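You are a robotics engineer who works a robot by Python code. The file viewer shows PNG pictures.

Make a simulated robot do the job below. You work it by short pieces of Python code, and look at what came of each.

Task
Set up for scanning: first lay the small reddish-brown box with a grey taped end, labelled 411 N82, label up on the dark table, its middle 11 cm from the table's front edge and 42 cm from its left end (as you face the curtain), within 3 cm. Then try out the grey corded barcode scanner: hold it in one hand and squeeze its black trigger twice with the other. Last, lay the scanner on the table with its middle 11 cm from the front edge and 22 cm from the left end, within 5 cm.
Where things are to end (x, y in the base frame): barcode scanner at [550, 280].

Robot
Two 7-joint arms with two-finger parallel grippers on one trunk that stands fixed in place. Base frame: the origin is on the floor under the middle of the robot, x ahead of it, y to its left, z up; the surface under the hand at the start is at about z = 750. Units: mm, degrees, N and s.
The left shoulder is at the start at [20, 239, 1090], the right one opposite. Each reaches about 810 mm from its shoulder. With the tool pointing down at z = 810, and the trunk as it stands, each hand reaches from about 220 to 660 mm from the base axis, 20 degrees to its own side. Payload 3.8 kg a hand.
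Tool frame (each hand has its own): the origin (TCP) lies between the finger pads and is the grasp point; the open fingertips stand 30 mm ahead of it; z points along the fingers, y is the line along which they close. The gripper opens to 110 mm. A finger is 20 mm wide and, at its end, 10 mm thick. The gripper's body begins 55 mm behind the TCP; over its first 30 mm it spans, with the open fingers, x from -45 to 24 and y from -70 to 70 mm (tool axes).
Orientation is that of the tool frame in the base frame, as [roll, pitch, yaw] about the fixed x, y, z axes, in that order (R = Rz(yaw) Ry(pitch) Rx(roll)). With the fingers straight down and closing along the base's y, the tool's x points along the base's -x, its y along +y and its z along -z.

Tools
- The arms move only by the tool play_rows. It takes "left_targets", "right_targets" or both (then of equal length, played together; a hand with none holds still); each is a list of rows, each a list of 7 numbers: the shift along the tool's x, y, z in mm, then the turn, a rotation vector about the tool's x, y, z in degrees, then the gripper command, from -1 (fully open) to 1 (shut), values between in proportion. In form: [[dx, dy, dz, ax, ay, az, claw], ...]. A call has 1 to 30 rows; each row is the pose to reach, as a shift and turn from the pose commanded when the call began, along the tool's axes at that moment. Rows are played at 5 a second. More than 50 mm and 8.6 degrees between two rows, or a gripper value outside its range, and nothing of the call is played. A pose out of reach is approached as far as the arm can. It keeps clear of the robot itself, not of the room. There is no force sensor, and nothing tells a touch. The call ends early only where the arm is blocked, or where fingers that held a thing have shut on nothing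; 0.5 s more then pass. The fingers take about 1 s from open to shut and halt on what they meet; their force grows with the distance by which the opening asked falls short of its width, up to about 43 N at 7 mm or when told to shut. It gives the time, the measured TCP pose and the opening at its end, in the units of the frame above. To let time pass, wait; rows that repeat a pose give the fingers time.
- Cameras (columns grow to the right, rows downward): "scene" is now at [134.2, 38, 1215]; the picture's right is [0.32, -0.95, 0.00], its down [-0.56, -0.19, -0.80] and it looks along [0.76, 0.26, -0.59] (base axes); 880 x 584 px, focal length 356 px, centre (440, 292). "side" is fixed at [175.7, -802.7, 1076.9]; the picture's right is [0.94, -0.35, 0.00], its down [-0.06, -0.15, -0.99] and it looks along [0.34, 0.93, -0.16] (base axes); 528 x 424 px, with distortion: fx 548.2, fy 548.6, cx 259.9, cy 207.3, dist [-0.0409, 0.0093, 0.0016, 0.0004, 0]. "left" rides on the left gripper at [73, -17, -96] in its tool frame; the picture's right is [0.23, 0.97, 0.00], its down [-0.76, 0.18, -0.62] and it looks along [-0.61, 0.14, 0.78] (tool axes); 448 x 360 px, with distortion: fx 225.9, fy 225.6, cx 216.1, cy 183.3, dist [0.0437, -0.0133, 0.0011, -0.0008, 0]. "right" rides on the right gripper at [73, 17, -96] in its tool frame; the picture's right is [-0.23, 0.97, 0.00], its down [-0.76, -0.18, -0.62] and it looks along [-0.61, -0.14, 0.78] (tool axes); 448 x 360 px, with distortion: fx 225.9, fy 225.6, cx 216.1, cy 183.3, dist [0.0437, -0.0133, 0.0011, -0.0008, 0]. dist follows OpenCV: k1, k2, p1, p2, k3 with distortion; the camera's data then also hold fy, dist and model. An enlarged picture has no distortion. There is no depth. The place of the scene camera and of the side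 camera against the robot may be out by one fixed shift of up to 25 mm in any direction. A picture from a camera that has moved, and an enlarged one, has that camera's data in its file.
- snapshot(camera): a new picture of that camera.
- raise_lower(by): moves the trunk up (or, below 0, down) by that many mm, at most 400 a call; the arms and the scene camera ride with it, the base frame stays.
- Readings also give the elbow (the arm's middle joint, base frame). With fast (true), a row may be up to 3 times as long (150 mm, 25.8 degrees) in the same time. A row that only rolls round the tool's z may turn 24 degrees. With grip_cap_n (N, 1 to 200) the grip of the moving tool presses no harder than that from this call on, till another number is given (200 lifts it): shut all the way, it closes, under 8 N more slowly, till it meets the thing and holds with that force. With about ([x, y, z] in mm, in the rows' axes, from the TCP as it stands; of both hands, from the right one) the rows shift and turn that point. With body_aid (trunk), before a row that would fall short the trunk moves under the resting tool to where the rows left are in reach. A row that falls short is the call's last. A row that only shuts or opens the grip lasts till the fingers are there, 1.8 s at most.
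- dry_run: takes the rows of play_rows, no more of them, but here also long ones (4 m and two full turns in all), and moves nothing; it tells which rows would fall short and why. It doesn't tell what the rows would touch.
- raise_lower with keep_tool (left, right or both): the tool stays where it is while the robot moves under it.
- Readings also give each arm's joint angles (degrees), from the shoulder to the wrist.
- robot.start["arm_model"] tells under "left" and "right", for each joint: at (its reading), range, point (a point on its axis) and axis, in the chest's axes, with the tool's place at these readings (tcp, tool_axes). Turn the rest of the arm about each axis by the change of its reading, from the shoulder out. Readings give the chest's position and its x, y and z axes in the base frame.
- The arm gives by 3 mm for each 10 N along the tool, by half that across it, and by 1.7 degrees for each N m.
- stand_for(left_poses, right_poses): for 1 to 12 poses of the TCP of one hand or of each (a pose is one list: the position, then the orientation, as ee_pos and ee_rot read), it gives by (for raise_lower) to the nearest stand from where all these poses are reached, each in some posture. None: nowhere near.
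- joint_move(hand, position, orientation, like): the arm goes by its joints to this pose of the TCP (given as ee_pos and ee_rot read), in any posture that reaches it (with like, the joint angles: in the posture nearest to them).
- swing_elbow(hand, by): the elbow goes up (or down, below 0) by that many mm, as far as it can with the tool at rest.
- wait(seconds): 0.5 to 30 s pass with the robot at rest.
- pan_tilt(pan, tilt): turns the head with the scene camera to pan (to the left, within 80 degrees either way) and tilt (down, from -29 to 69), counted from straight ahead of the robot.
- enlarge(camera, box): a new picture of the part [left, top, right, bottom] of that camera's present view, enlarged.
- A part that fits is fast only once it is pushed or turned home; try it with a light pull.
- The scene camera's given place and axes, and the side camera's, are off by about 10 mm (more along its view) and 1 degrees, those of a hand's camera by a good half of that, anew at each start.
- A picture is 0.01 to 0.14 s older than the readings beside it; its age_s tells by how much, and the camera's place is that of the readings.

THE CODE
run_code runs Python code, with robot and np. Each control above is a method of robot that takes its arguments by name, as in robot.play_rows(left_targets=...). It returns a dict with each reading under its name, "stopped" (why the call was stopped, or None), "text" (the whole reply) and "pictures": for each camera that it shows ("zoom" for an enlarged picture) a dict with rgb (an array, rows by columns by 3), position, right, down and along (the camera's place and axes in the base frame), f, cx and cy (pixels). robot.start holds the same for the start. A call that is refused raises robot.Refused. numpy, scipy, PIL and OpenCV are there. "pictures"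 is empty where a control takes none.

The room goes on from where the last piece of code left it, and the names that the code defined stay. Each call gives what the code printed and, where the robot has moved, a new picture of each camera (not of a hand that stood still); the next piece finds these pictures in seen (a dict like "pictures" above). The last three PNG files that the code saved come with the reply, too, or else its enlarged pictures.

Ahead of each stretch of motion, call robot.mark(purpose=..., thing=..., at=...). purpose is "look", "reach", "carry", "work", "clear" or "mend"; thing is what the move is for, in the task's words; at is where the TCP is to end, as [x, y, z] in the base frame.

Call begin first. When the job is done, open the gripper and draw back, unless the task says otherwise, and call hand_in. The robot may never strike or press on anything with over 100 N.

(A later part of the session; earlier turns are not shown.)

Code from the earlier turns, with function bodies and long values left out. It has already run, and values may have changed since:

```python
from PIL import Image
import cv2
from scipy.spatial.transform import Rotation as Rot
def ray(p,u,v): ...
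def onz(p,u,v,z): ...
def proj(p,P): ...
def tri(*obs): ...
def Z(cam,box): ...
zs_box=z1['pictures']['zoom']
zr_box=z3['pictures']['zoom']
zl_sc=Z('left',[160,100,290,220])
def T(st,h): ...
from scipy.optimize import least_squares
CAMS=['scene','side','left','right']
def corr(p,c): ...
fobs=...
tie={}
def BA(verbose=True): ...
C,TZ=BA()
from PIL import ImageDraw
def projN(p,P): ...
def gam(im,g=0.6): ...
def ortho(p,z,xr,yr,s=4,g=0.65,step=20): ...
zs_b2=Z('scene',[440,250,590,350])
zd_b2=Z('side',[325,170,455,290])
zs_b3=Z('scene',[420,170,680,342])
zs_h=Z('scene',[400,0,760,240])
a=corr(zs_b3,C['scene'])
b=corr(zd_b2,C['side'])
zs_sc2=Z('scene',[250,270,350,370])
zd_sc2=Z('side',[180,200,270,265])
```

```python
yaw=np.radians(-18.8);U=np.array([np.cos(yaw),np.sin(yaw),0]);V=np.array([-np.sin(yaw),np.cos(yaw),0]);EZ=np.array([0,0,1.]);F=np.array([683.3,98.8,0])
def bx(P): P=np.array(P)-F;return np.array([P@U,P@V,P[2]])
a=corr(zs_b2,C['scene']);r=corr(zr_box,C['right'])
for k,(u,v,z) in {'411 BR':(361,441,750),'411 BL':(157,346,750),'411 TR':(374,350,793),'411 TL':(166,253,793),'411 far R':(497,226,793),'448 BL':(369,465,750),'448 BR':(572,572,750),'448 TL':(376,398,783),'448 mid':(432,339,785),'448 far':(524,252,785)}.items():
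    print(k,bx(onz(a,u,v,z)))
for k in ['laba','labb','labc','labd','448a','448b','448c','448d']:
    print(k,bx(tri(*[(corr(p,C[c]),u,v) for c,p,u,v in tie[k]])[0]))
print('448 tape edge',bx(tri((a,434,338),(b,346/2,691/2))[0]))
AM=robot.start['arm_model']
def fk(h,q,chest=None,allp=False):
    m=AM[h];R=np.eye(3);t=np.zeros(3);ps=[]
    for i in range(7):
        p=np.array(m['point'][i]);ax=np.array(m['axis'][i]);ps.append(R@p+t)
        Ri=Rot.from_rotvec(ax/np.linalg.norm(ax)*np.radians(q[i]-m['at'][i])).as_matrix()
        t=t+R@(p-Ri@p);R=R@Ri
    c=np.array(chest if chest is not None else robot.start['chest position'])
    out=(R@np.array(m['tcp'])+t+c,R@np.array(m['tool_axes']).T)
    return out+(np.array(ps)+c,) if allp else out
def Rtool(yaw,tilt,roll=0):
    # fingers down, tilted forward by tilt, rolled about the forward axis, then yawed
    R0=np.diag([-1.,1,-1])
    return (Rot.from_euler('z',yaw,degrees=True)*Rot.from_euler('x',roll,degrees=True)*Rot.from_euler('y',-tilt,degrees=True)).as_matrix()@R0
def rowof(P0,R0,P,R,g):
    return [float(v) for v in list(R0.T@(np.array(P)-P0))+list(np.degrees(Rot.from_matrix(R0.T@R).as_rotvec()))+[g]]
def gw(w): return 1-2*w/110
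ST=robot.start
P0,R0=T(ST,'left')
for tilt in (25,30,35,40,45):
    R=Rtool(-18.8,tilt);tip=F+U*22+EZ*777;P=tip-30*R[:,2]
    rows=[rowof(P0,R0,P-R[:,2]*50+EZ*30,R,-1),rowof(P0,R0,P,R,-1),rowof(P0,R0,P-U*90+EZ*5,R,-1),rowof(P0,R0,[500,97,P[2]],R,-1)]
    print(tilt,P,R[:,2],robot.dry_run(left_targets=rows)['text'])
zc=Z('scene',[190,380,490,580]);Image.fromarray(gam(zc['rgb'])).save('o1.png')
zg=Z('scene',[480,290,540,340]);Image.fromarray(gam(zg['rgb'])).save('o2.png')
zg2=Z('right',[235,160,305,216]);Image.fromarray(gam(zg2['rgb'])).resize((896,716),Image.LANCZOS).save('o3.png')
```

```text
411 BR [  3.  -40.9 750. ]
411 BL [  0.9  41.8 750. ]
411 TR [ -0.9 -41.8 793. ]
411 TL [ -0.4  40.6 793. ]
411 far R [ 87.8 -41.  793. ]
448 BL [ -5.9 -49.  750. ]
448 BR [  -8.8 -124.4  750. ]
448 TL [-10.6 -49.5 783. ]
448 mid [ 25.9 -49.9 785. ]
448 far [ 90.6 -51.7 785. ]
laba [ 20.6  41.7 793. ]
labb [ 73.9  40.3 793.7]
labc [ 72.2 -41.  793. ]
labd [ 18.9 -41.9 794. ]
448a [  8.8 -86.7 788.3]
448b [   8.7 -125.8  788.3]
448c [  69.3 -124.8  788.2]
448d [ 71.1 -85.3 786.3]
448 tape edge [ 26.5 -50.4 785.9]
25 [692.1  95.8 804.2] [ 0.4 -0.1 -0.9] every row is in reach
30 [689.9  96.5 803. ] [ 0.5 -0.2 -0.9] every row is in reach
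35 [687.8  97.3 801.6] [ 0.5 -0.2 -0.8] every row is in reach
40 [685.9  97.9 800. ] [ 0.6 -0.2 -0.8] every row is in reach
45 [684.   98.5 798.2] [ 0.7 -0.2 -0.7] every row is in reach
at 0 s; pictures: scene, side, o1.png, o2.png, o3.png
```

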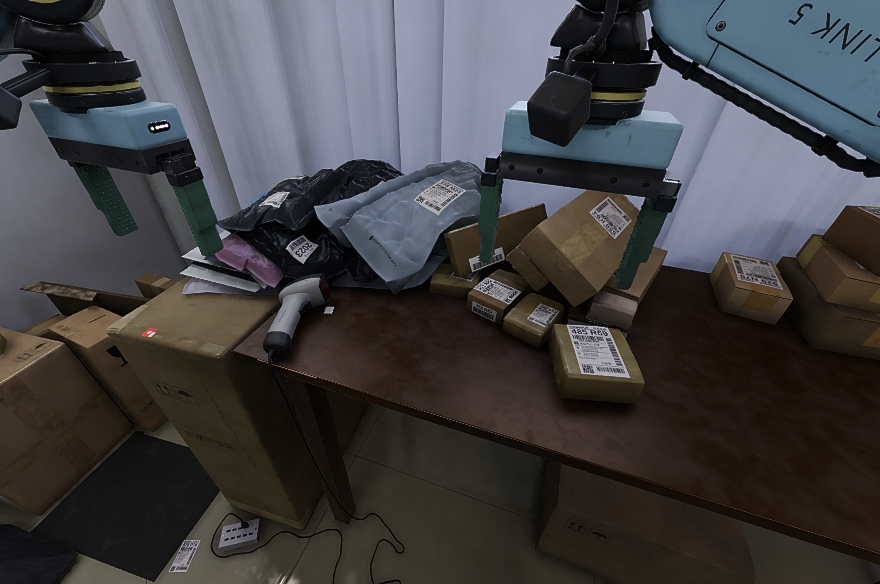

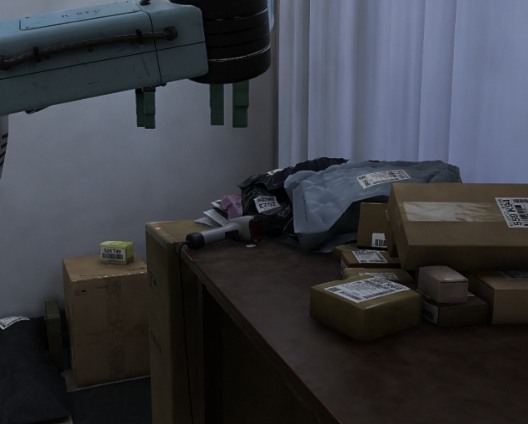

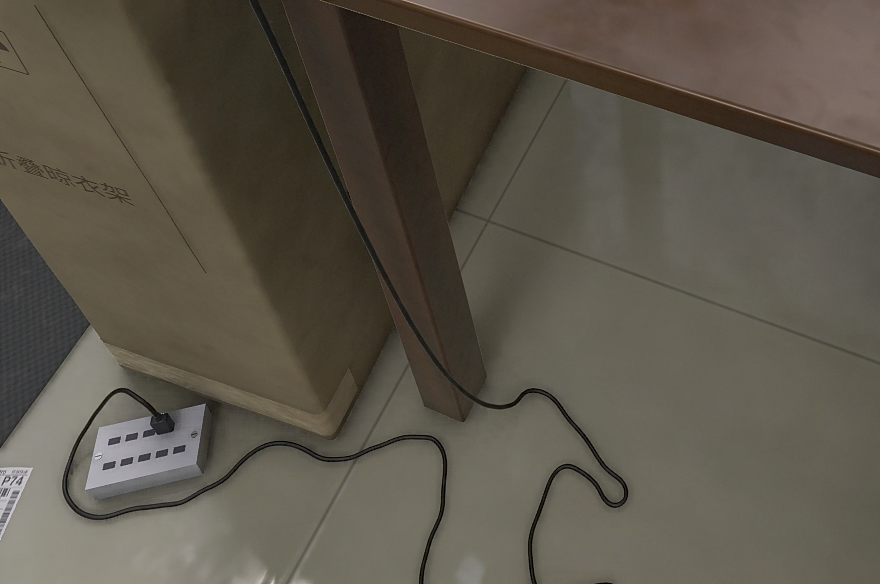

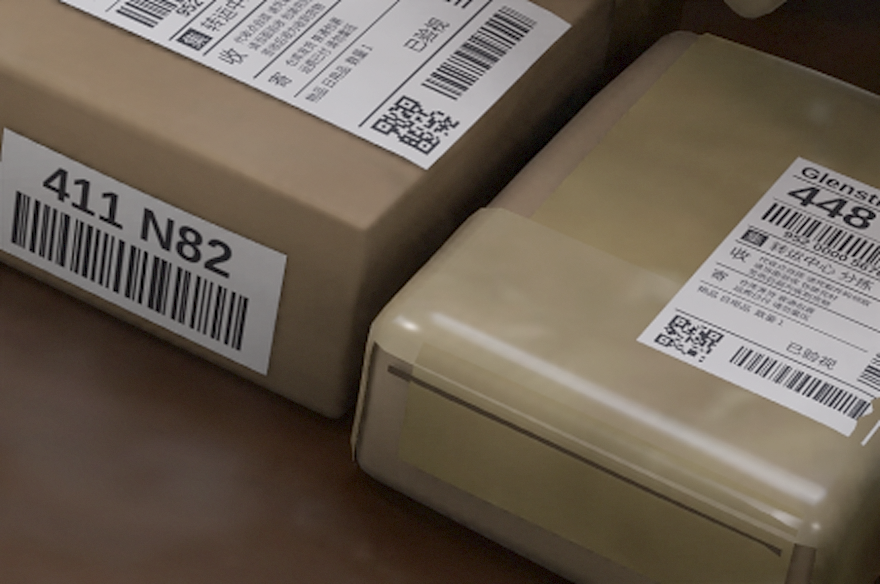

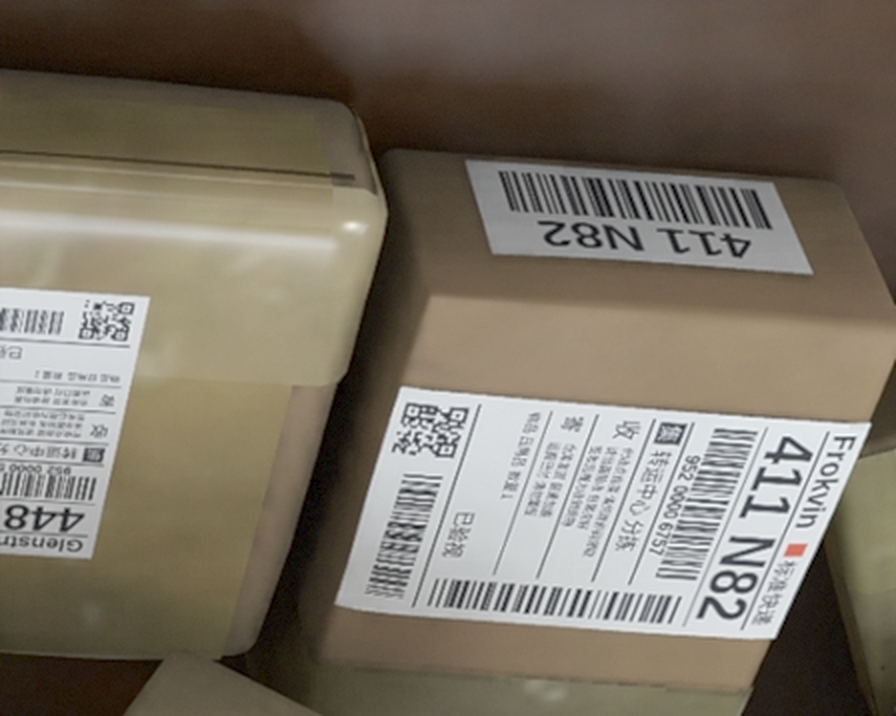

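```python
a=corr(zs_sc2,C['scene']);b=corr(zd_sc2,C['side']);l=corr(zl_sc,C['left'])
SP={}
for k,(u,v,u2,v2) in {'t lo top':(444,240,531,418),'t lo bot':(455,265,538,476),'t hi top':(497,176,685,392),'t hi bot':(508,206,691,448),
 'w1':(557,86,828,294),'w2':(583,33,944,266),'w3':(619,124,971,472),'w4':(595,181,853,502),'cord0':(280,474,97,537),'cord1':(264,506,42,549),'slot':(473,63,756,234),'A':(317,299,322,397),'o':(357,232,445,366)}.items():
    SP[k]=tri((a,u,v),(b,u2/2,v2/2));print(k,SP[k])
print('A',tri((a,317,299),(l,222,164)),'o',tri((a,357,232),(l,223,204)))
def ik(h,P,R,q0,w=0.02,chest=None):
    lo,hi=np.array(AM[h]['range']).T
    def f(q):
        p,r=fk(h,q,chest)
        return np.concatenate([p-P,200*Rot.from_matrix(r@R.T).as_rotvec(),w*(q-q0)])
    s=least_squares(f,np.clip(q0,lo+.5,hi-.5),bounds=(lo,hi));return s.x,np.abs(s.fun[:6]).max()
from scipy.spatial.transform import Slerp
def follow(h,q,poses,n=8):
    q=np.array(q,float);P,R=fk(h,q)
    for P1,R1 in poses:
        sl=Slerp([0,1],Rot.from_matrix([R,R1]));e=0
        for s in np.linspace(0,1,n+1)[1:]:
            q,e1=ik(h,P+(np.array(P1)-P)*s,sl(s).as_matrix(),q);e=max(e,e1)
        P,R=np.array(P1,float),R1;print(h,P,q,'err',round(e,1),'elbow',fk(h,q,allp=True)[2][3])
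    return q
follow('left',ST['left_joint angles'],[([730,83,817],Rtool(-18.8,38)),([540,83,817],Rtool(-18.8,38)),([490,430,860],Rtool(17.5,15)),([500,433,785],Rtool(17.5,15)),([470,220,920],Rtool(10,15,-70))])
follow('right',ST['right_joint angles'],[([480,-100,1000],Rtool(10,0,70)),([530,130,920],Rtool(10,0,110)),([530,230,920],Rtool(10,0,110))])
```

```text
t lo top (array([539.6, 423.4, 783.8]), [0.3, 0.3])
t lo bot (array([541.1, 423.3, 771.7]), [0.5, 0.5])
t hi top (array([572.9, 426.2, 785.7]), [0.2, 0.2])
t hi bot (array([573.1, 424.4, 773.9]), [0.8, 0.8])
w1 (array([601.3, 417.8, 806. ]), [0.1, 0.1])
w2 (array([629.4, 425.7, 808.3]), [0.0, 0.0])
w3 (array([634.6, 422.7, 765.1]), [0.5, 0.5])
w4 (array([605.3, 413.9, 762.9]), [0.2, 0.2])
cord0 (array([447.8, 416.5, 768. ]), [0.2, 0.2])
cord1 (array([436. , 412.5, 767.6]), [0.1, 0.1])
slot (array([594.4, 444.6, 813.8]), [0.3, 0.3])
A (array([499.6, 439.3, 787.3]), [0.5, 0.5])
o (array([527.5, 445.6, 790.6]), [0.1, 0.1])
A (array([498.2, 437.4, 789.1]), [0.7, 0.7]) o (array([527.3, 445.2, 791. ]), [0.3, 0.3])
left [730.  83. 817.] [ 76.8  -4.3 -76.5  14.4  73.  -42.7  -0.4] err 0.2 elbow [ 332.8  186.8 1023.1]
left [540.  83. 817.] [ 69.   31.9 -84.4 100.3  40.4 -64.1  57. ] err 0.0 elbow [291.4 385.2 988.6]
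left [490. 430. 860.] [ 73.8  67.6 -77.   95.8  72.9 -78.1  46.3] err 0.0 elbow [ 165.8  526.8 1054.1]
left [500. 433. 785.] [ 67.2  63.9 -80.1  89.2  69.3 -68.5  45.9] err 0.0 elbow [ 177.2  516.4 1029.1]
left [470. 220. 920.] [ 47.5  68.9 -57.7 108.4 131.6 -32.1  21.4] err 0.0 elbow [ 134.1  531.4 1006.9]
right [ 480. -100. 1000.] [  56.2   34.   -39.    86.4  -60.5   79.6 -148.5] err 0.0 elbow [ 263.9 -402.9  954.2]
right [530. 130. 920.] [  42.4  -20.4    1.7   50.   -90.    83.5 -172. ] err 17.7 elbow [ 246.2 -126.3  886. ]
right [530. 230. 920.] [  45.8  -23.   -14.7   44.4  -83.3   66.3 -172. ] err 30.5 elbow [ 250.9 -105.1  904.9]
at 0 s; pictures: none, as the robot has not moved
```

```python
import time
e3=np.array([-0.106,0.08,0.991]);e3/=np.linalg.norm(e3)
e1=np.array([np.cos(np.radians(18)),np.sin(np.radians(18)),0]);e1[2]=-(e1@e3)/e3[2];e1/=np.linalg.norm(e1);e2=np.cross(e3,e1)
RS0=np.array([e1,e2,e3]).T;OS0=np.array([448,417,768.])
for k in SP: print(k,RS0.T@(SP[k][0]-OS0))
qL0,_=ik('left',OS0+e1*55,RS0@Rtool(0,15),np.array([67.2,63.9,-80.1,89.2,69.3,-68.5,45.9]));qR0=np.array(ST['right_joint angles'])
def RSof(y,p,r): return (Rot.from_euler('z',y,degrees=True)*Rot.from_euler('y',-p,degrees=True)*Rot.from_euler('x',r,degrees=True)).as_matrix()
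def marg(h,q): lo,hi=np.array(AM[h]['range']).T;return min((q-lo).min(),(hi-q).min())
out=[];t0=time.time()
for pos in ([480,120,950],[480,180,950]):
  for y in (-30,-15,0):
    for p in (0,30,60):
      for r in (-90,-70):
        RS=RSof(y,p,r);O=np.array(pos)-RS[:,0]*103
        ql,el=ik('left',O+RS[:,0]*55,RS@Rtool(0,15),qL0)
        qr,er=ik('right',np.array(pos,float),RS@Rtool(0,0,180),qR0)
        out.append((round(max(el,er),1),pos,y,p,r,round(marg('left',ql)),round(marg('right',qr)),ql,qr))
for o in out: print(*o)
print(time.time()-t0)
```

```text
t lo top [ 90.1 -23.    6.4]
t lo bot [ 90.5 -22.3  -5.6]
t hi top [122.7 -30.6   5. ]
t hi bot [121.3 -31.1  -6.8]
w1 [148.5 -49.2  21.5]
w2 [177.8 -50.4  21.4]
w3 [178.5 -50.1 -22.2]
w4 [147.8 -49.5 -21.9]
cord0 [-0.4 -0.4 -0. ]
cord1 [-12.8  -0.6   0.5]
slot [150.9 -22.6  32. ]
A [57.2  3.6 15.5]
o [86.   0.9 16.2]
0.0 [480, 120, 950] -30 0 -90 22 27 [ 42.2  40.3 -38.8  85.6 141.9 -79.5  10.5] [  30.1    4.3  -41.3  102.3 -134.7   32.1 -106.3]
0.0 [480, 120, 950] -30 0 -70 32 38 [ 53.1  46.4 -48.8  91.8 131.7 -76.2  13.1] [  42.9   15.1  -66.3   93.2 -113.6  -12.9 -112.6]
0.0 [480, 120, 950] -30 30 -90 24 24 [ 36.9  31.7 -30.8  77.6 139.6 -87.4 -20.9] [  35.8   10.   -49.1  102.3 -139.7   26.2 -123.4]
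0.0 [480, 120, 950] -30 30 -70 34 39 [ 38.5  42.3 -35.9  92.  130.1 -71.7 -18.1] [  57.3   19.4  -81.1   89.7 -125.3  -20.2 -116.6]
0.0 [480, 120, 950] -30 60 -90 15 16 [ 39.4  21.9 -26.7  63.  136.8 -99.6 -53. ] [  41.7   14.3  -56.7  102.3 -148.2   21.6 -137.8]
0.0 [480, 120, 950] -30 60 -70 35 30 [ 30.9  30.5 -24.3  83.6 129.2 -77.4 -50.6] [  68.4   21.1  -91.    88.5 -133.9  -20.6 -127.7]
0.0 [480, 120, 950] -15 0 -90 28 33 [ 32.   44.3 -32.5 100.1 135.7 -59.9  15.7] [  39.8   10.4  -46.4   93.8  -94.9   32.2 -133. ]
0.0 [480, 120, 950] -15 0 -70 38 1 [ 48.5  53.2 -48.7 105.3 125.9 -56.3  23.7] [  24.    -7.9  -24.6   85.1  -78.1   45.2 -171.1]
0.0 [480, 120, 950] -15 30 -90 30 9 [ 25.9  33.8 -23.6  92.4 133.6 -69.4 -17.6] [  40.7   11.2  -47.8   93.8  -93.9   30.9 -162.8]
28.5 [480, 120, 950] -15 30 -70 38 0 [ 30.2  46.9 -32.9 105.8 122.3 -51.8  -9. ] [  30.9    1.1  -33.1   92.9  -90.    42.7 -172. ]
0.0 [480, 120, 950] -15 60 -90 31 38 [ 28.7  24.7 -20.5  79.  133.1 -81.9 -51.2] [  72.7   22.7  -91.9   93.8 -125.9   -7.8 -130.8]
0.0 [480, 120, 950] -15 60 -70 43 20 [ 20.7  31.5 -18.8  97.4 121.4 -59.9 -45.3] [  79.2   16.  -105.2   75.5 -143.9  -42.4 -106.4]
0.0 [480, 120, 950] 0 0 -90 31 20 [ 23.7  46.2 -29.  112.7 123.8 -40.1  25. ] [  41.5    4.1  -38.1   81.4  -78.3   53.3 -152.3]
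0.0 [480, 120, 950] 0 0 -70 27 0 [ 50.1  59.2 -55.6 117.2 112.5 -35.3  41.9] [  31.2  -10.2  -19.8   72.9  -73.1   63.9 -172. ]
9.5 [480, 120, 950] 0 30 -90 39 0 [ 16.1  32.9 -18.2 105.  123.2 -52.1 -12.3] [  38.6    1.6  -33.4   86.2  -90.    56.4 -172. ]
40.9 [480, 120, 950] 0 30 -70 26 0 [ 29.7  54.  -40.8 117.5 108.6 -27.4   7. ] [  31.9   -9.9  -18.    84.3  -90.    69.8 -172. ]
46.2 [480, 120, 950] 0 60 -90 38 0 [ 18.6  23.9 -14.2  92.4 125.6 -65.7 -48.8] [  64.4   22.2  -77.6   98.1  -90.    11.7 -172. ]
94.0 [480, 120, 950] 0 60 -70 35 0 [ 13.   32.9 -18.4 109.1 110.4 -40.6 -37.7] [  57.    20.1  -68.   100.4  -90.    19.1 -172. ]
0.0 [480, 180, 950] -30 0 -90 18 19 [ 42.3  45.8 -37.9  81.2 146.5 -86.6   7.2] [  31.9   -4.4  -44.1   94.3 -141.9   30.2 -104.4]
0.0 [480, 180, 950] -30 0 -70 28 28 [ 52.6  52.  -47.7  87.8 136.2 -82.6   7.6] [  43.1    4.8  -66.2   84.8 -113.4  -12.4 -116.9]
0.0 [480, 180, 950] -30 30 -90 20 17 [ 37.2  36.6 -28.9  73.2 143.3 -94.5 -22.7] [  37.3    0.5  -51.2   94.3 -147.3   25.7 -120.7]
0.0 [480, 180, 950] -30 30 -70 29 32 [ 37.4  47.4 -33.   87.8 135.1 -78.5 -22.6] [  56.8    9.3  -80.3   81.7 -124.   -18.6 -120.3]
0.0 [480, 180, 950] -30 60 -90 8 8 [  40.3   26.4  -24.6   58.6  139.2 -106.6  -53.6] [  42.9    4.4  -58.4   94.3 -155.7   22.1 -134.7]
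0.0 [480, 180, 950] -30 60 -70 30 32 [ 30.4  34.9 -20.6  79.4 133.  -84.5 -52.7] [  67.5   11.2  -89.7   81.  -131.9  -18.3 -130.8]
0.0 [480, 180, 950] -15 0 -90 22 26 [ 30.1  50.  -29.   96.1 142.3 -67.   11. ] [  44.     3.5  -52.4   86.4  -98.3   26.9 -130.5]
3.3 [480, 180, 950] -15 0 -70 30 0 [ 46.6  59.7 -46.2 101.7 133.8 -62.2  15.5] [  23.7  -20.3  -20.1   78.5  -89.9   48.2 -172. ]
0.0 [480, 180, 950] -15 30 -90 26 12 [ 24.8  38.4 -19.3  88.5 138.3 -76.6 -19.6] [  45.8    4.8  -55.1   86.4  -96.6   24.5 -159.8]
30.0 [480, 180, 950] -15 30 -70 35 0 [ 25.8  50.9 -25.3 102.  128.6 -59.6 -14.7] [  36.6   -1.5  -43.2   86.8  -90.    32.2 -172. ]
0.0 [480, 180, 950] -15 60 -90 26 36 [ 28.7  29.3 -17.   75.1 136.6 -88.8 -52. ] [  70.    12.8  -88.4   86.4 -123.4   -4.1 -136. ]
0.0 [480, 180, 950] -15 60 -70 39 22 [ 18.8  34.6 -11.9  93.7 125.5 -68.  -47.4] [  78.6    6.2 -105.1   67.3 -141.6  -40.9 -107. ]
0.0 [480, 180, 950] 0 0 -90 34 18 [ 17.5  49.1 -18.5 109.3 130.3 -49.3  20. ] [  44.8   -3.   -42.    73.8  -79.6   49.  -154.2]
4.7 [480, 180, 950] 0 0 -70 30 0 [ 44.4  66.2 -49.1 114.2 126.3 -40.6  27.8] [  31.4  -23.   -11.7   67.   -88.1   67.1 -172. ]
10.7 [480, 180, 950] 0 30 -90 36 0 [ 13.3  35.6  -9.9 101.7 127.8 -60.6 -14.2] [  43.3   -2.6  -41.3   79.7  -90.    48.3 -172. ]
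43.2 [480, 180, 950] 0 30 -70 30 0 [ 17.5  54.3 -22.9 114.5 117.  -39.   -2.5] [  35.8  -10.3  -28.7   80.2  -90.    57.9 -172. ]
42.2 [480, 180, 950] 0 60 -90 35 0 [ 17.8  27.6  -8.3  89.  129.4 -73.1 -49.4] [  66.7   13.   -80.7   90.   -90.     9.1 -172. ]
93.9 [480, 180, 950] 0 60 -70 38 0 [  9.2  33.2  -7.2 106.1 114.9 -51.1 -40.8] [  63.1   13.   -77.    93.3  -90.    10.3 -172. ]
2.937864303588867
at 0 s; pictures: none, as the robot has not moved
```

```python
from scipy.interpolate import PchipInterpolator
CMD={'left':[np.array([354.6,392.2,1062.8]),np.diag([-1.,1,-1]),-1.0],'right':[np.array([421.8,1.8,1076.5]),np.diag([-1.,1,-1]),-1.0]}
def path(h,wps,n):
    P0,R0,g0=CMD[h];W=[(P0,R0,g0)]+[(np.array(p,float),r,g) for p,r,g in wps]
    X=np.array([rowof(P0,R0,*w) for w in W])
    d=[max(np.linalg.norm(W[i+1][0]-W[i][0])/50,np.degrees(Rot.from_matrix(W[i][1].T@W[i+1][1]).magnitude())/8.6,1e-3) for i in range(len(W)-1)]
    s=np.concatenate([[0],np.cumsum(d)]);s/=s[-1]
    tt=np.linspace(0,1,401);v=np.sin(np.pi/2*np.clip(np.minimum(tt,1-tt)/0.3,0,1))**2+0.03;c=np.cumsum(v);c=(c-c[0])/(c[-1]-c[0])
    rows=PchipInterpolator(s,X)(np.interp(np.arange(1,n+1)/n,tt,c));rows[:,6]=np.clip(rows[:,6],-1,1)
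    return rows
def steps(rows):
    X=np.vstack([np.zeros(7),rows]);r=Rot.from_rotvec(np.radians(X[:,3:6]))
    return round(np.linalg.norm(np.diff(X[:,:3],axis=0),axis=1).max(),1),round(np.degrees((r[:-1].inv()*r[1:]).magnitude()).max(),1)
def go(n,left=None,right=None,dry=False,**kw):
    global ST
    A={};Wp={'left':left,'right':right}
    for h,w in Wp.items():
        if w: rows=path(h,w,n);A[h+'_targets']=rows.tolist();print(h,'max step',steps(rows))
    if dry: print(robot.dry_run(**A)['text']);return
    ST=robot.play_rows(**A,**kw);print('stopped:',ST['stopped'],'t',ST['time'],'chest',ST['chest position'])
    if ST['stopped']: print(ST['text'])
    for h,w in Wp.items():
        if w:
            CMD[h]=[np.array(w[-1][0],float),w[-1][1],w[-1][2]];P,R=T(ST,h)
            print(h,P,'err',P-CMD[h][0],np.degrees(Rot.from_matrix(R@CMD[h][1].T).as_rotvec()),'w',ST[h+'_width'],'q',ST[h+'_joint angles'],'elbow',ST[h+'_elbow'])
    return ST
RB=Rtool(-18.8,42);PB=F+U*55+EZ*786-RB@np.array([10,0,30]);PBpre=PB-RB[:,2]*22
RSq=RSof(-12,0,-90);RRq=RSq@Rtool(0,0,180)
Lw=[([625,145,895],Rtool(-17,37),gw(92)),(PBpre,RB,gw(87.5))]
Rw=[([440,-110,990],RRq,gw(85))]
print(PB,PBpre)
go(20,left=Lw,right=Rw,dry=True)
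```

```text
[723.4  85.1 815. ] [709.5  89.9 831.3]
left max step (np.float64(37.1), np.float64(4.5))
right max step (np.float64(10.1), np.float64(6.4))
every row is in reach
at 0 s; pictures: scene, side
```

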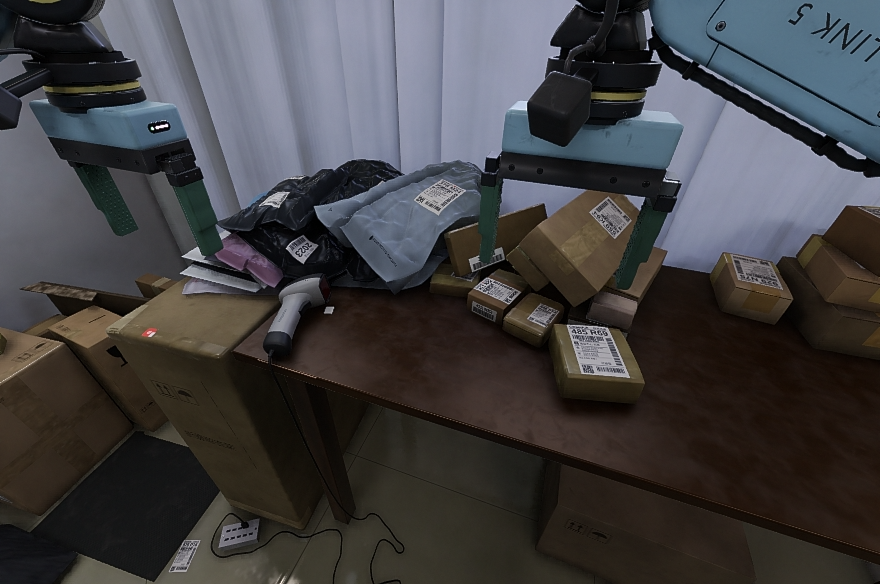

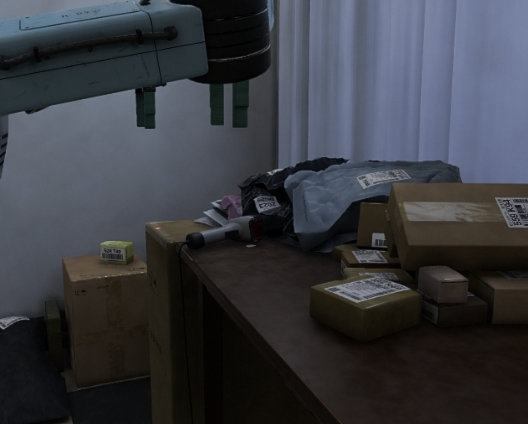

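```python
robot.mark(purpose='reach',thing='small reddish-brown box labelled 411 N82',at=PB.tolist())
go(20,left=Lw,right=Rw)
zl1=Z('left',[90,60,350,268]);Image.fromarray(gam(zl1['rgb'],0.7)).resize((896,716),Image.LANCZOS).save('o1.png')
zs1=Z('scene',[440,240,580,340]);Image.fromarray(gam(zs1['rgb'])).save('o2.png')
zd1=Z('side',[320,205,420,285]);Image.fromarray(gam(zd1['rgb'])).resize((1056,850),Image.LANCZOS).save('o3.png')
print(zl1['rgb'].shape)
```

```text
left max step (np.float64(37.1), np.float64(4.5))
right max step (np.float64(10.1), np.float64(6.4))
stopped: None t 4.4 chest [0.4, 0.8, 1089.4]
left [709.2  89.9 830.9] err [-0.3  0.  -0.4] [ 0.1  0.1 -0.2] w 87.5 q [75.1, 12.1, -81.8, 47.7, 60.0, -44.3, 23.8] elbow [331.9, 280.0, 1015.1]
right [ 440.  -110.   988.8] err [ 0.   0.  -1.2] [-0.  -0.1 -0. ] w 85.9 q [36.2, 50.1, -38.4, 111.7, -48.5, 38.2, -154.8] elbow [172.0, -473.4, 926.9]
(358, 448, 3)
at 4 s; pictures: scene, right, left, side, o1.png, o2.png, o3.png
```

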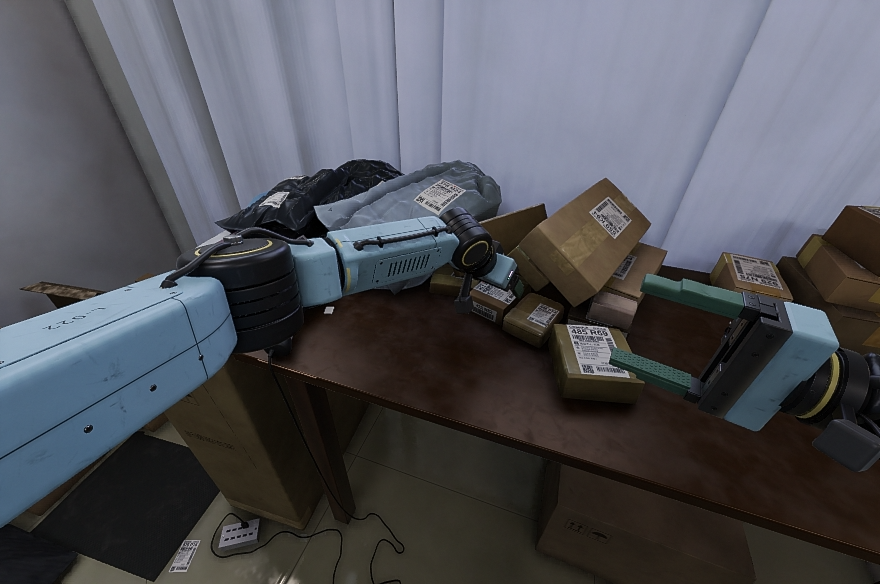

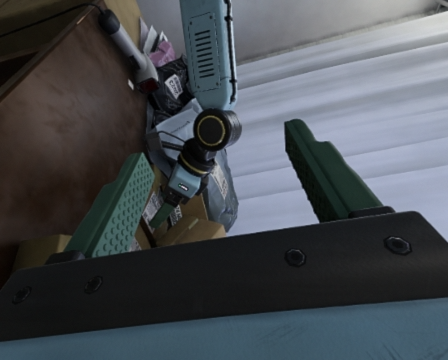

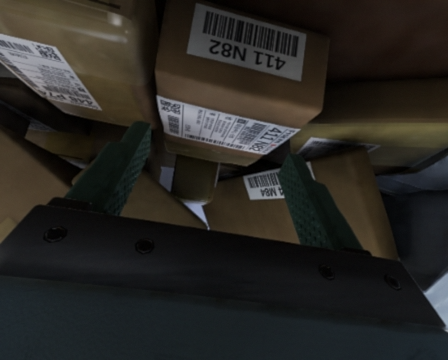

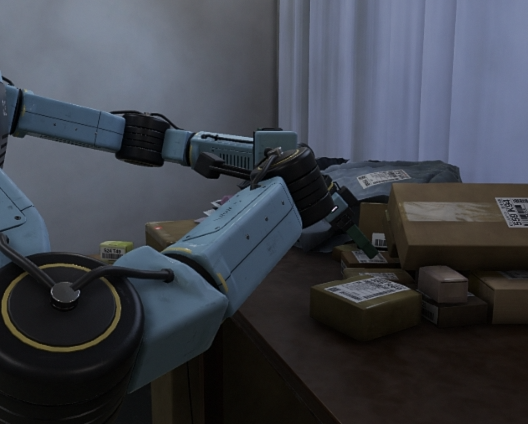

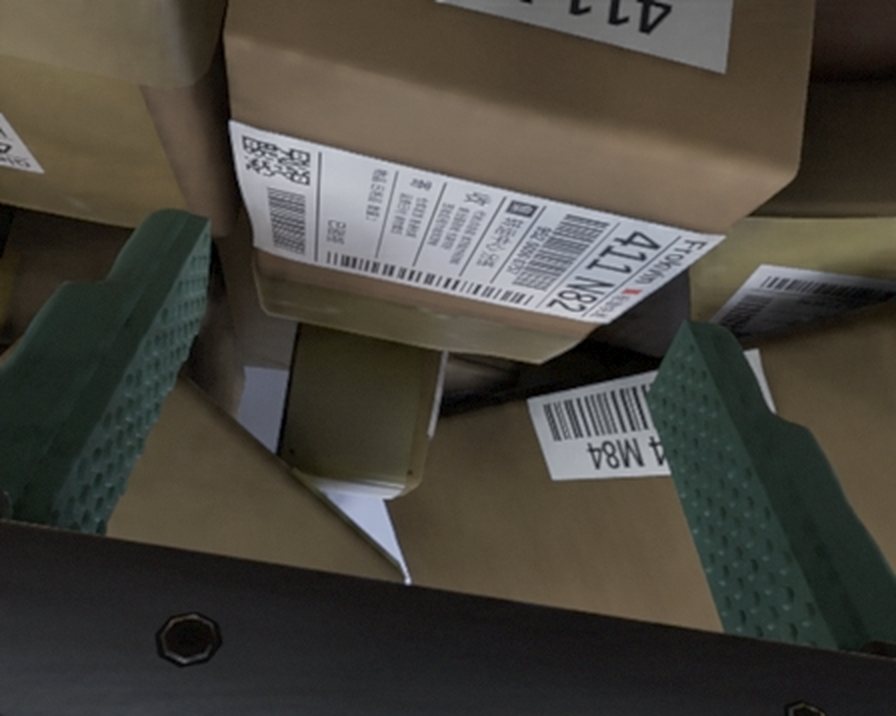

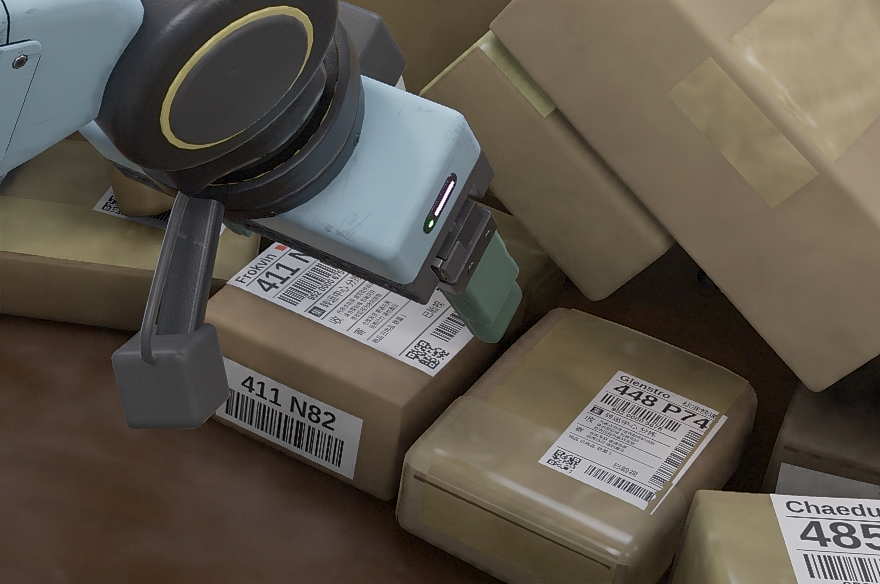

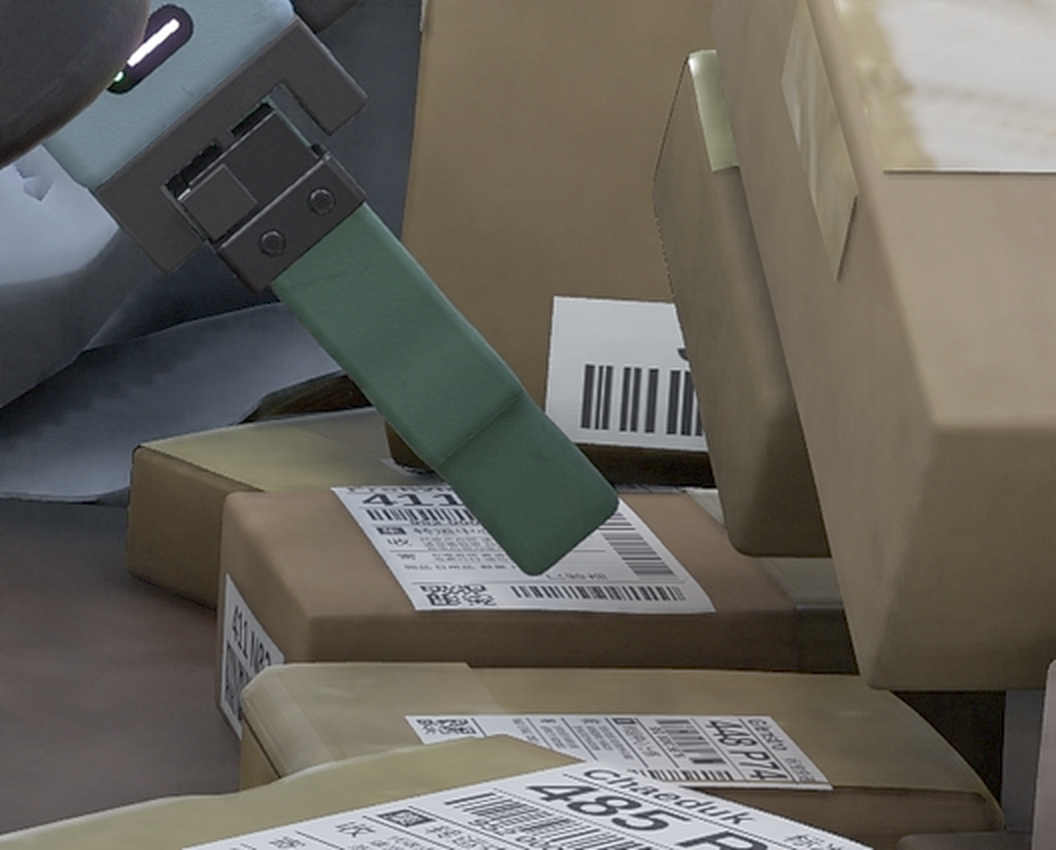

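```python
FO=[(c,p,T(robot.start,h),110,sx,sy,u,v,c==h) for c,p,h,sx,sy,u,v in fobs]
TL=T(ST,'left');TR=T(ST,'right')
FO+=[('left',zl1,TL,87.5,1,-1,209/2,220/2,True),('left',zl1,TL,87.5,1,1,686/2,321/2,True),('left',zl1,TL,87.5,-1,1,647/2,395/2,True),
 ('side',zd1,TL,87.5,1,-1,533/2,578/2,False),('side',zd1,TL,87.5,-1,-1,622/2,502/2,False)]
for k,(u,v) in {'labd':(229,121),'laba':(724,236),'labb':(606,324),'labc':(255,248),'fl1':(725,72),'448d':(43,172)}.items():
    X=tri(*[(corr(p,C[c]),uu,vv) for c,p,uu,vv in tie[k]])[0];print(k,2*proj(corr(zl1,C['left']),X),(u,v))
    tie[k].append(('left',zl1,u/2,v/2))
for k,(u,v) in {'labd':(415,611),'laba':(331,488),'labc':(715,612)}.items(): tie[k].append(('side',zd1,u/2,v/2))
def BA():
    keys=list(tie)
    x0=np.concatenate([np.concatenate([C[c] for c in CAMS]),[9.7,.5,30,750]]+[tri(*[(corr(p,C[c]),u,v) for c,p,u,v in tie[k]])[0] for k in keys])
    def res(x):
        CC={c:x[6*i:6*i+6] for i,c in enumerate(CAMS)};r=[]
        for c in CAMS:
            s=(18,1.0) if c in('scene','side') else (4,0.5)
            r+=list(CC[c][:3]/s[0])+list(CC[c][3:]/s[1])
        w,yy,zz,tz=x[24:28];r+=[(w-10)/0.5,(yy-.5)/0.7,(zz-30)/0.7,(tz-750)/15]
        for c,p,(P,R),W,sx,sy,u,v,own in FO:
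            X=P+R@np.array([sx*w,sy*(W/2+yy),zz]);q=corr(p,CC[c]);d=np.linalg.norm(X-q['position'])
            r+=list((projN(q,X)-[u,v])*d/p['f']/(0.3 if own else 0.9))
        for i,k in enumerate(keys):
            X=x[28+3*i:31+3*i]
            for c,p,u,v in tie[k]:
                q=corr(p,CC[c]);d=np.linalg.norm(X-q['position'])
                r+=list((projN(q,X)-[u,v])*d/p['f']/(0.4 if d<250 else 0.8))
            if k.startswith('paper'): r.append((X[2]-tz)/0.5)
        return np.array(r)
    s=least_squares(res,x0,loss='soft_l1');x=s.x
    print('cost',s.cost,len(s.fun),np.abs(s.fun).max(),x[24:28])
    return {c:x[6*i:6*i+6] for i,c in enumerate(CAMS)},{k:x[28+3*i:31+3*i] for i,k in enumerate(keys)}
C,XP=BA();print(C)
for k in XP: print(k,XP[k],bx(XP[k]))
for y in (-43.75,43.75): print('tip',bx(TL[0]+TL[1]@np.array([10,y,30])))
zl2=Z('left',[90,0,230,150]);Image.fromarray(gam(zl2['rgb'],0.5)).resize((896,716),Image.LANCZOS).save('o1.png')
```

```text
labd [231.1 106.4] (229, 121)
laba [745.2 223. ] (724, 236)
labb [613.2 316.8] (606, 324)
labc [259.7 237.9] (255, 248)
fl1 [745.5  49.9] (725, 72)
448d [ 51.3 161.6] (43, 172)
cost 41.452635953240254 212 4.736948122181589 [  9.5   0.7  29.8 751.1]
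{'scene': array([ 21.7,   3. , -15.7,   0.2,   0.6,  -1.4]), 'side': array([ 4.8,  3.4,  4.8, -0.9, -0.2, -0.3]), 'left': array([-1.8,  1.4, -4.2, -0.2, -0.8, -0.2]), 'right': array([ 1.6, -0.9,  3.1, -0.3, -0.1,  0.1])}
paper n- [588.5 390.6 751.1] [-183.8  245.7  751.1]
paper n+ [583.2 406.4 751.1] [-193.9  259.   751.1]
paper f+ [603.9 413.8 751.2] [-176.7  272.6  751.2]
paper f- [609.4 398.6 751.2] [-166.6  260.   751.2]
corner [437.3 500.1 748.5] [-362.2  300.6  748.5]
cordbase [448.8 416.5 768.9] [-324.4  225.2  768.9]
slot [594.8 443.7 815.5] [-194.9  298.   815.5]
laba [715.6 129.6 795.5] [ 20.6  39.5 795.5]
labb [766.8 112.3 795.3] [ 74.7  39.7 795.3]
labc [738.9  35.9 794.9] [ 72.9 -41.6 794.9]
labd [688.7  52.7 795.2] [ 20.  -41.9 795.2]
fl1 [689.4 123.8 783.7] [ -2.2  25.6 783.7]
fl2 [673.7  71.2 782.5] [ -0.2 -29.3 782.5]
fl3 [670.1  71.6 760. ] [ -3.7 -30.  760. ]
fl4 [688.9 124.1 758.5] [ -2.8  25.8 758.5]
448a [664.1  13.  789.8] [  9.5 -87.4 789.8]
448b [651.9 -24.  789.3] [   9.8 -126.4  789.3]
448c [709.6 -42.7 789.5] [  70.5 -125.5  789.5]
448d [722.9  -6.4 788.6] [ 71.4 -86.9 788.6]
485a [546.3 -83.8 804.2] [ -70.9 -217.   804.2]
485b [ 563.6 -154.   804.5] [ -31.9 -277.9  804.5]
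485c [ 674.6 -126.   803.2] [  64.2 -215.6  803.2]
tip [ 39.8 -43.8 801.8]
tip [ 40.2  43.7 801.9]
at 4 s; pictures: o1.png
```

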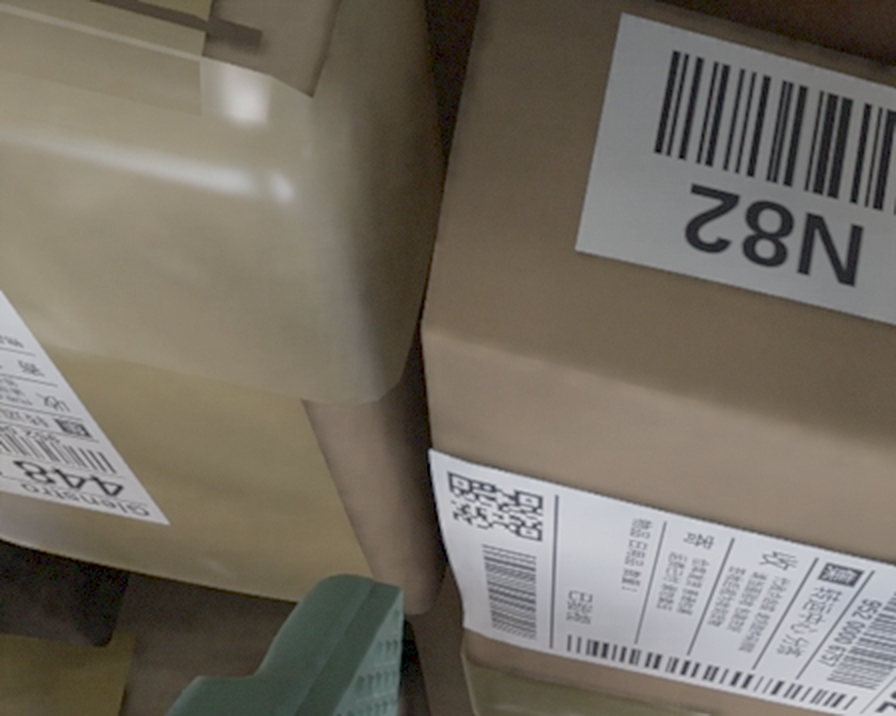

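```python
PB=F+U*55+V*(-0.3)+EZ*787.3-RB@np.array([10,0,30])
go(5,left=[(PB,RB,gw(87.5))])
PB2=PB-V*0.8-EZ*0.8
ST=robot.play_rows(left_targets=[rowof(*CMD['left'][:2],PB2,RB,1)]*4,grip_cap_n=22);CMD['left']=[PB2,RB,1.0]
print(ST['stopped'],ST['left_width'],bx(ST['left_ee_pos'])-bx(PB2),ST['left_ee_rot'])
def look3():
    global zl1,zs1,zd1
    zl1=Z('left',[90,60,350,268]);Image.fromarray(gam(zl1['rgb'],0.6)).resize((896,716),Image.LANCZOS).save('o1.png')
    zs1=Z('scene',[440,240,580,340]);Image.fromarray(gam(zs1['rgb'])).save('o2.png')
    zd1=Z('side',[320,205,420,285]);Image.fromarray(gam(zd1['rgb'])).resize((1056,850),Image.LANCZOS).save('o3.png')
look3()
```

```text
left max step (np.float64(5.9), np.float64(0.0))
stopped: None t 5.7 chest [0.4, 0.8, 1089.4]
left [722.7  84.6 817.2] err [-0.6 -0.3  0.9] [ 0.1  0.1 -0.2] w 87.5 q [74.3, 6.2, -80.1, 35.8, 63.6, -41.1, 15.8] elbow [333.1, 246.7, 1009.9]
None 85.4 [-1.   0.3  1.4] [179.7, 42.1, 160.9]
at 7 s; pictures: scene, left, side, o1.png, o2.png, o3.png
```

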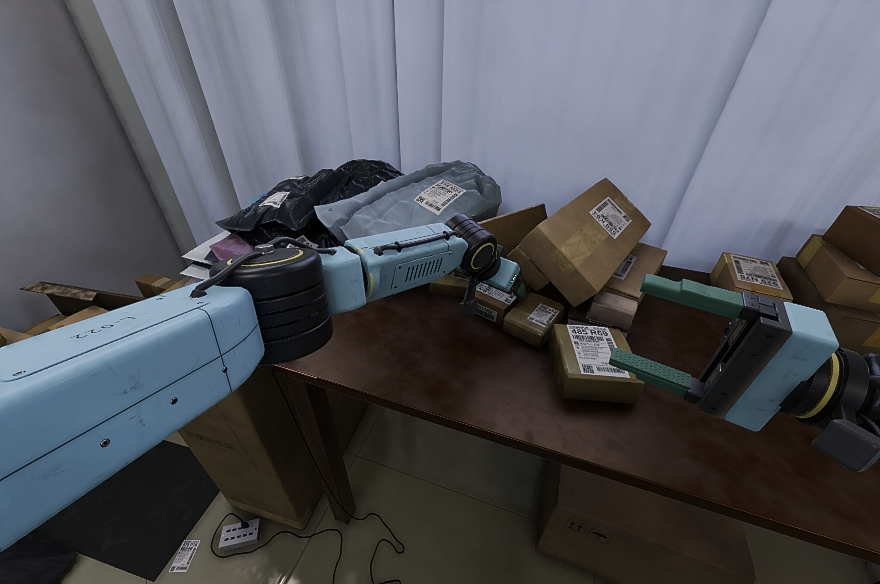

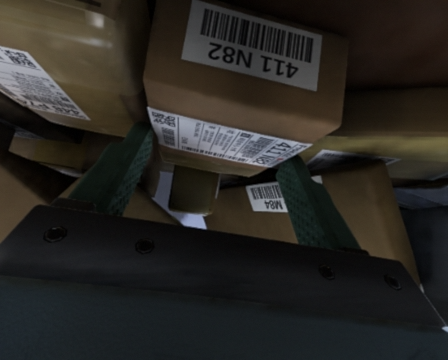

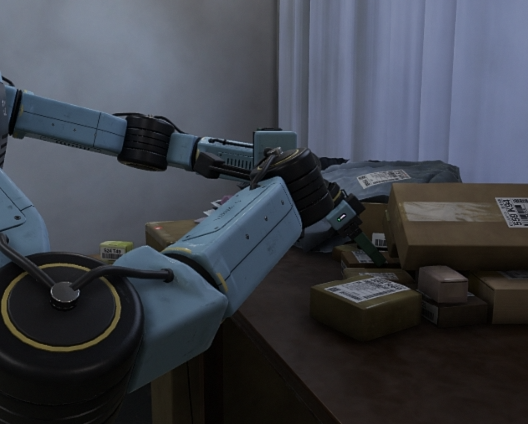

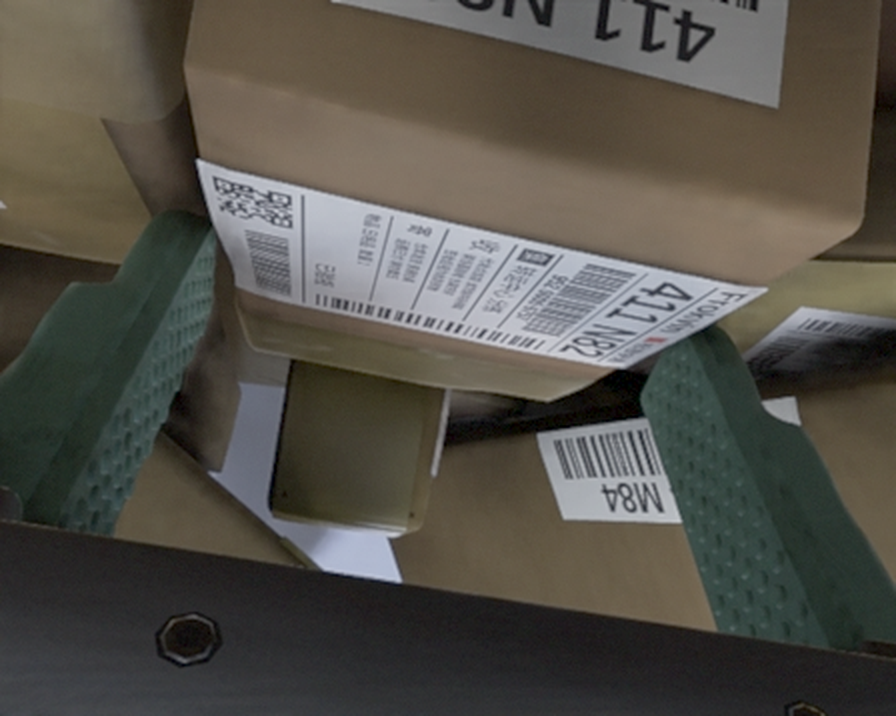

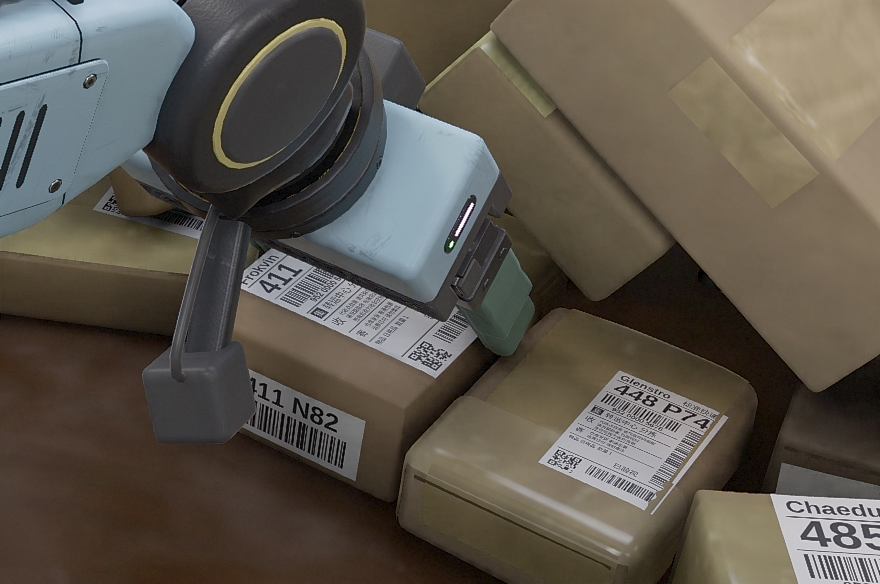

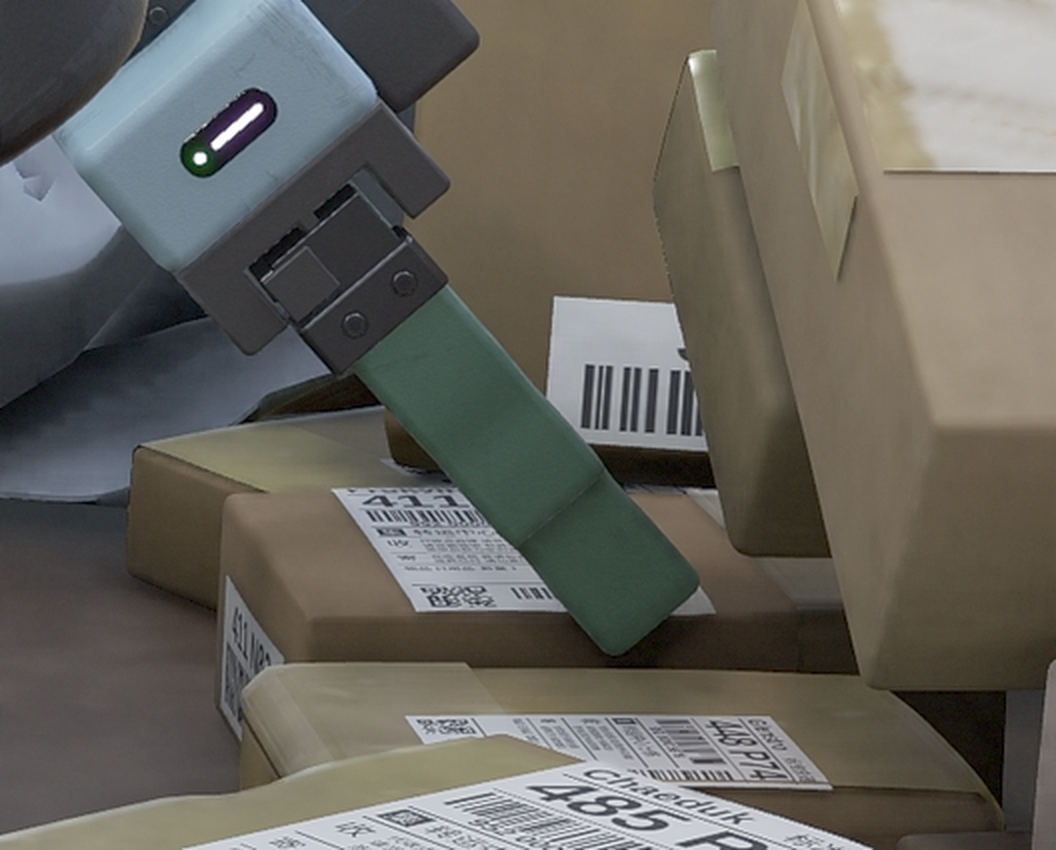

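```python
cen=F+U*60.5+V*(-1.5);dl=np.array([549,80,0])-cen;PBend=PB2+dl+EZ*0.8
robot.mark(purpose='carry',thing='small reddish-brown box labelled 411 N82',at=PBend.tolist())
go(22,left=[(PB2-U*10+EZ*8,RB,1),(PB2-U*70+V*2+EZ*12,RB,1),(PB2-U*135+V*0+EZ*13,RB,1),(PBend+U*3+V*6+EZ*9,RB,1),(PBend,RB,1)])
zl1=Z('left',[90,30,370,254]);Image.fromarray(gam(zl1['rgb'],0.6)).resize((896,716),Image.LANCZOS).save('o1.png')
zs1=Z('scene',[400,270,600,410]);Image.fromarray(gam(zs1['rgb'])).save('o2.png')
```

```text
left max step (np.float64(16.4), np.float64(0.0))
stopped: None t 11.4 chest [0.2, -1.5, 1091.4]
left [532.6  86.1 816.7] err [ 0.6 -0.1  0.4] [ 0.2 -0.2 -0.1] w 85.4 q [67.7, 34.3, -85.5, 104.2, 34.2, -62.4, 60.9] elbow [281.2, 396.1, 985.6]
at 11 s; pictures: scene, left, side, o1.png, o2.png
```

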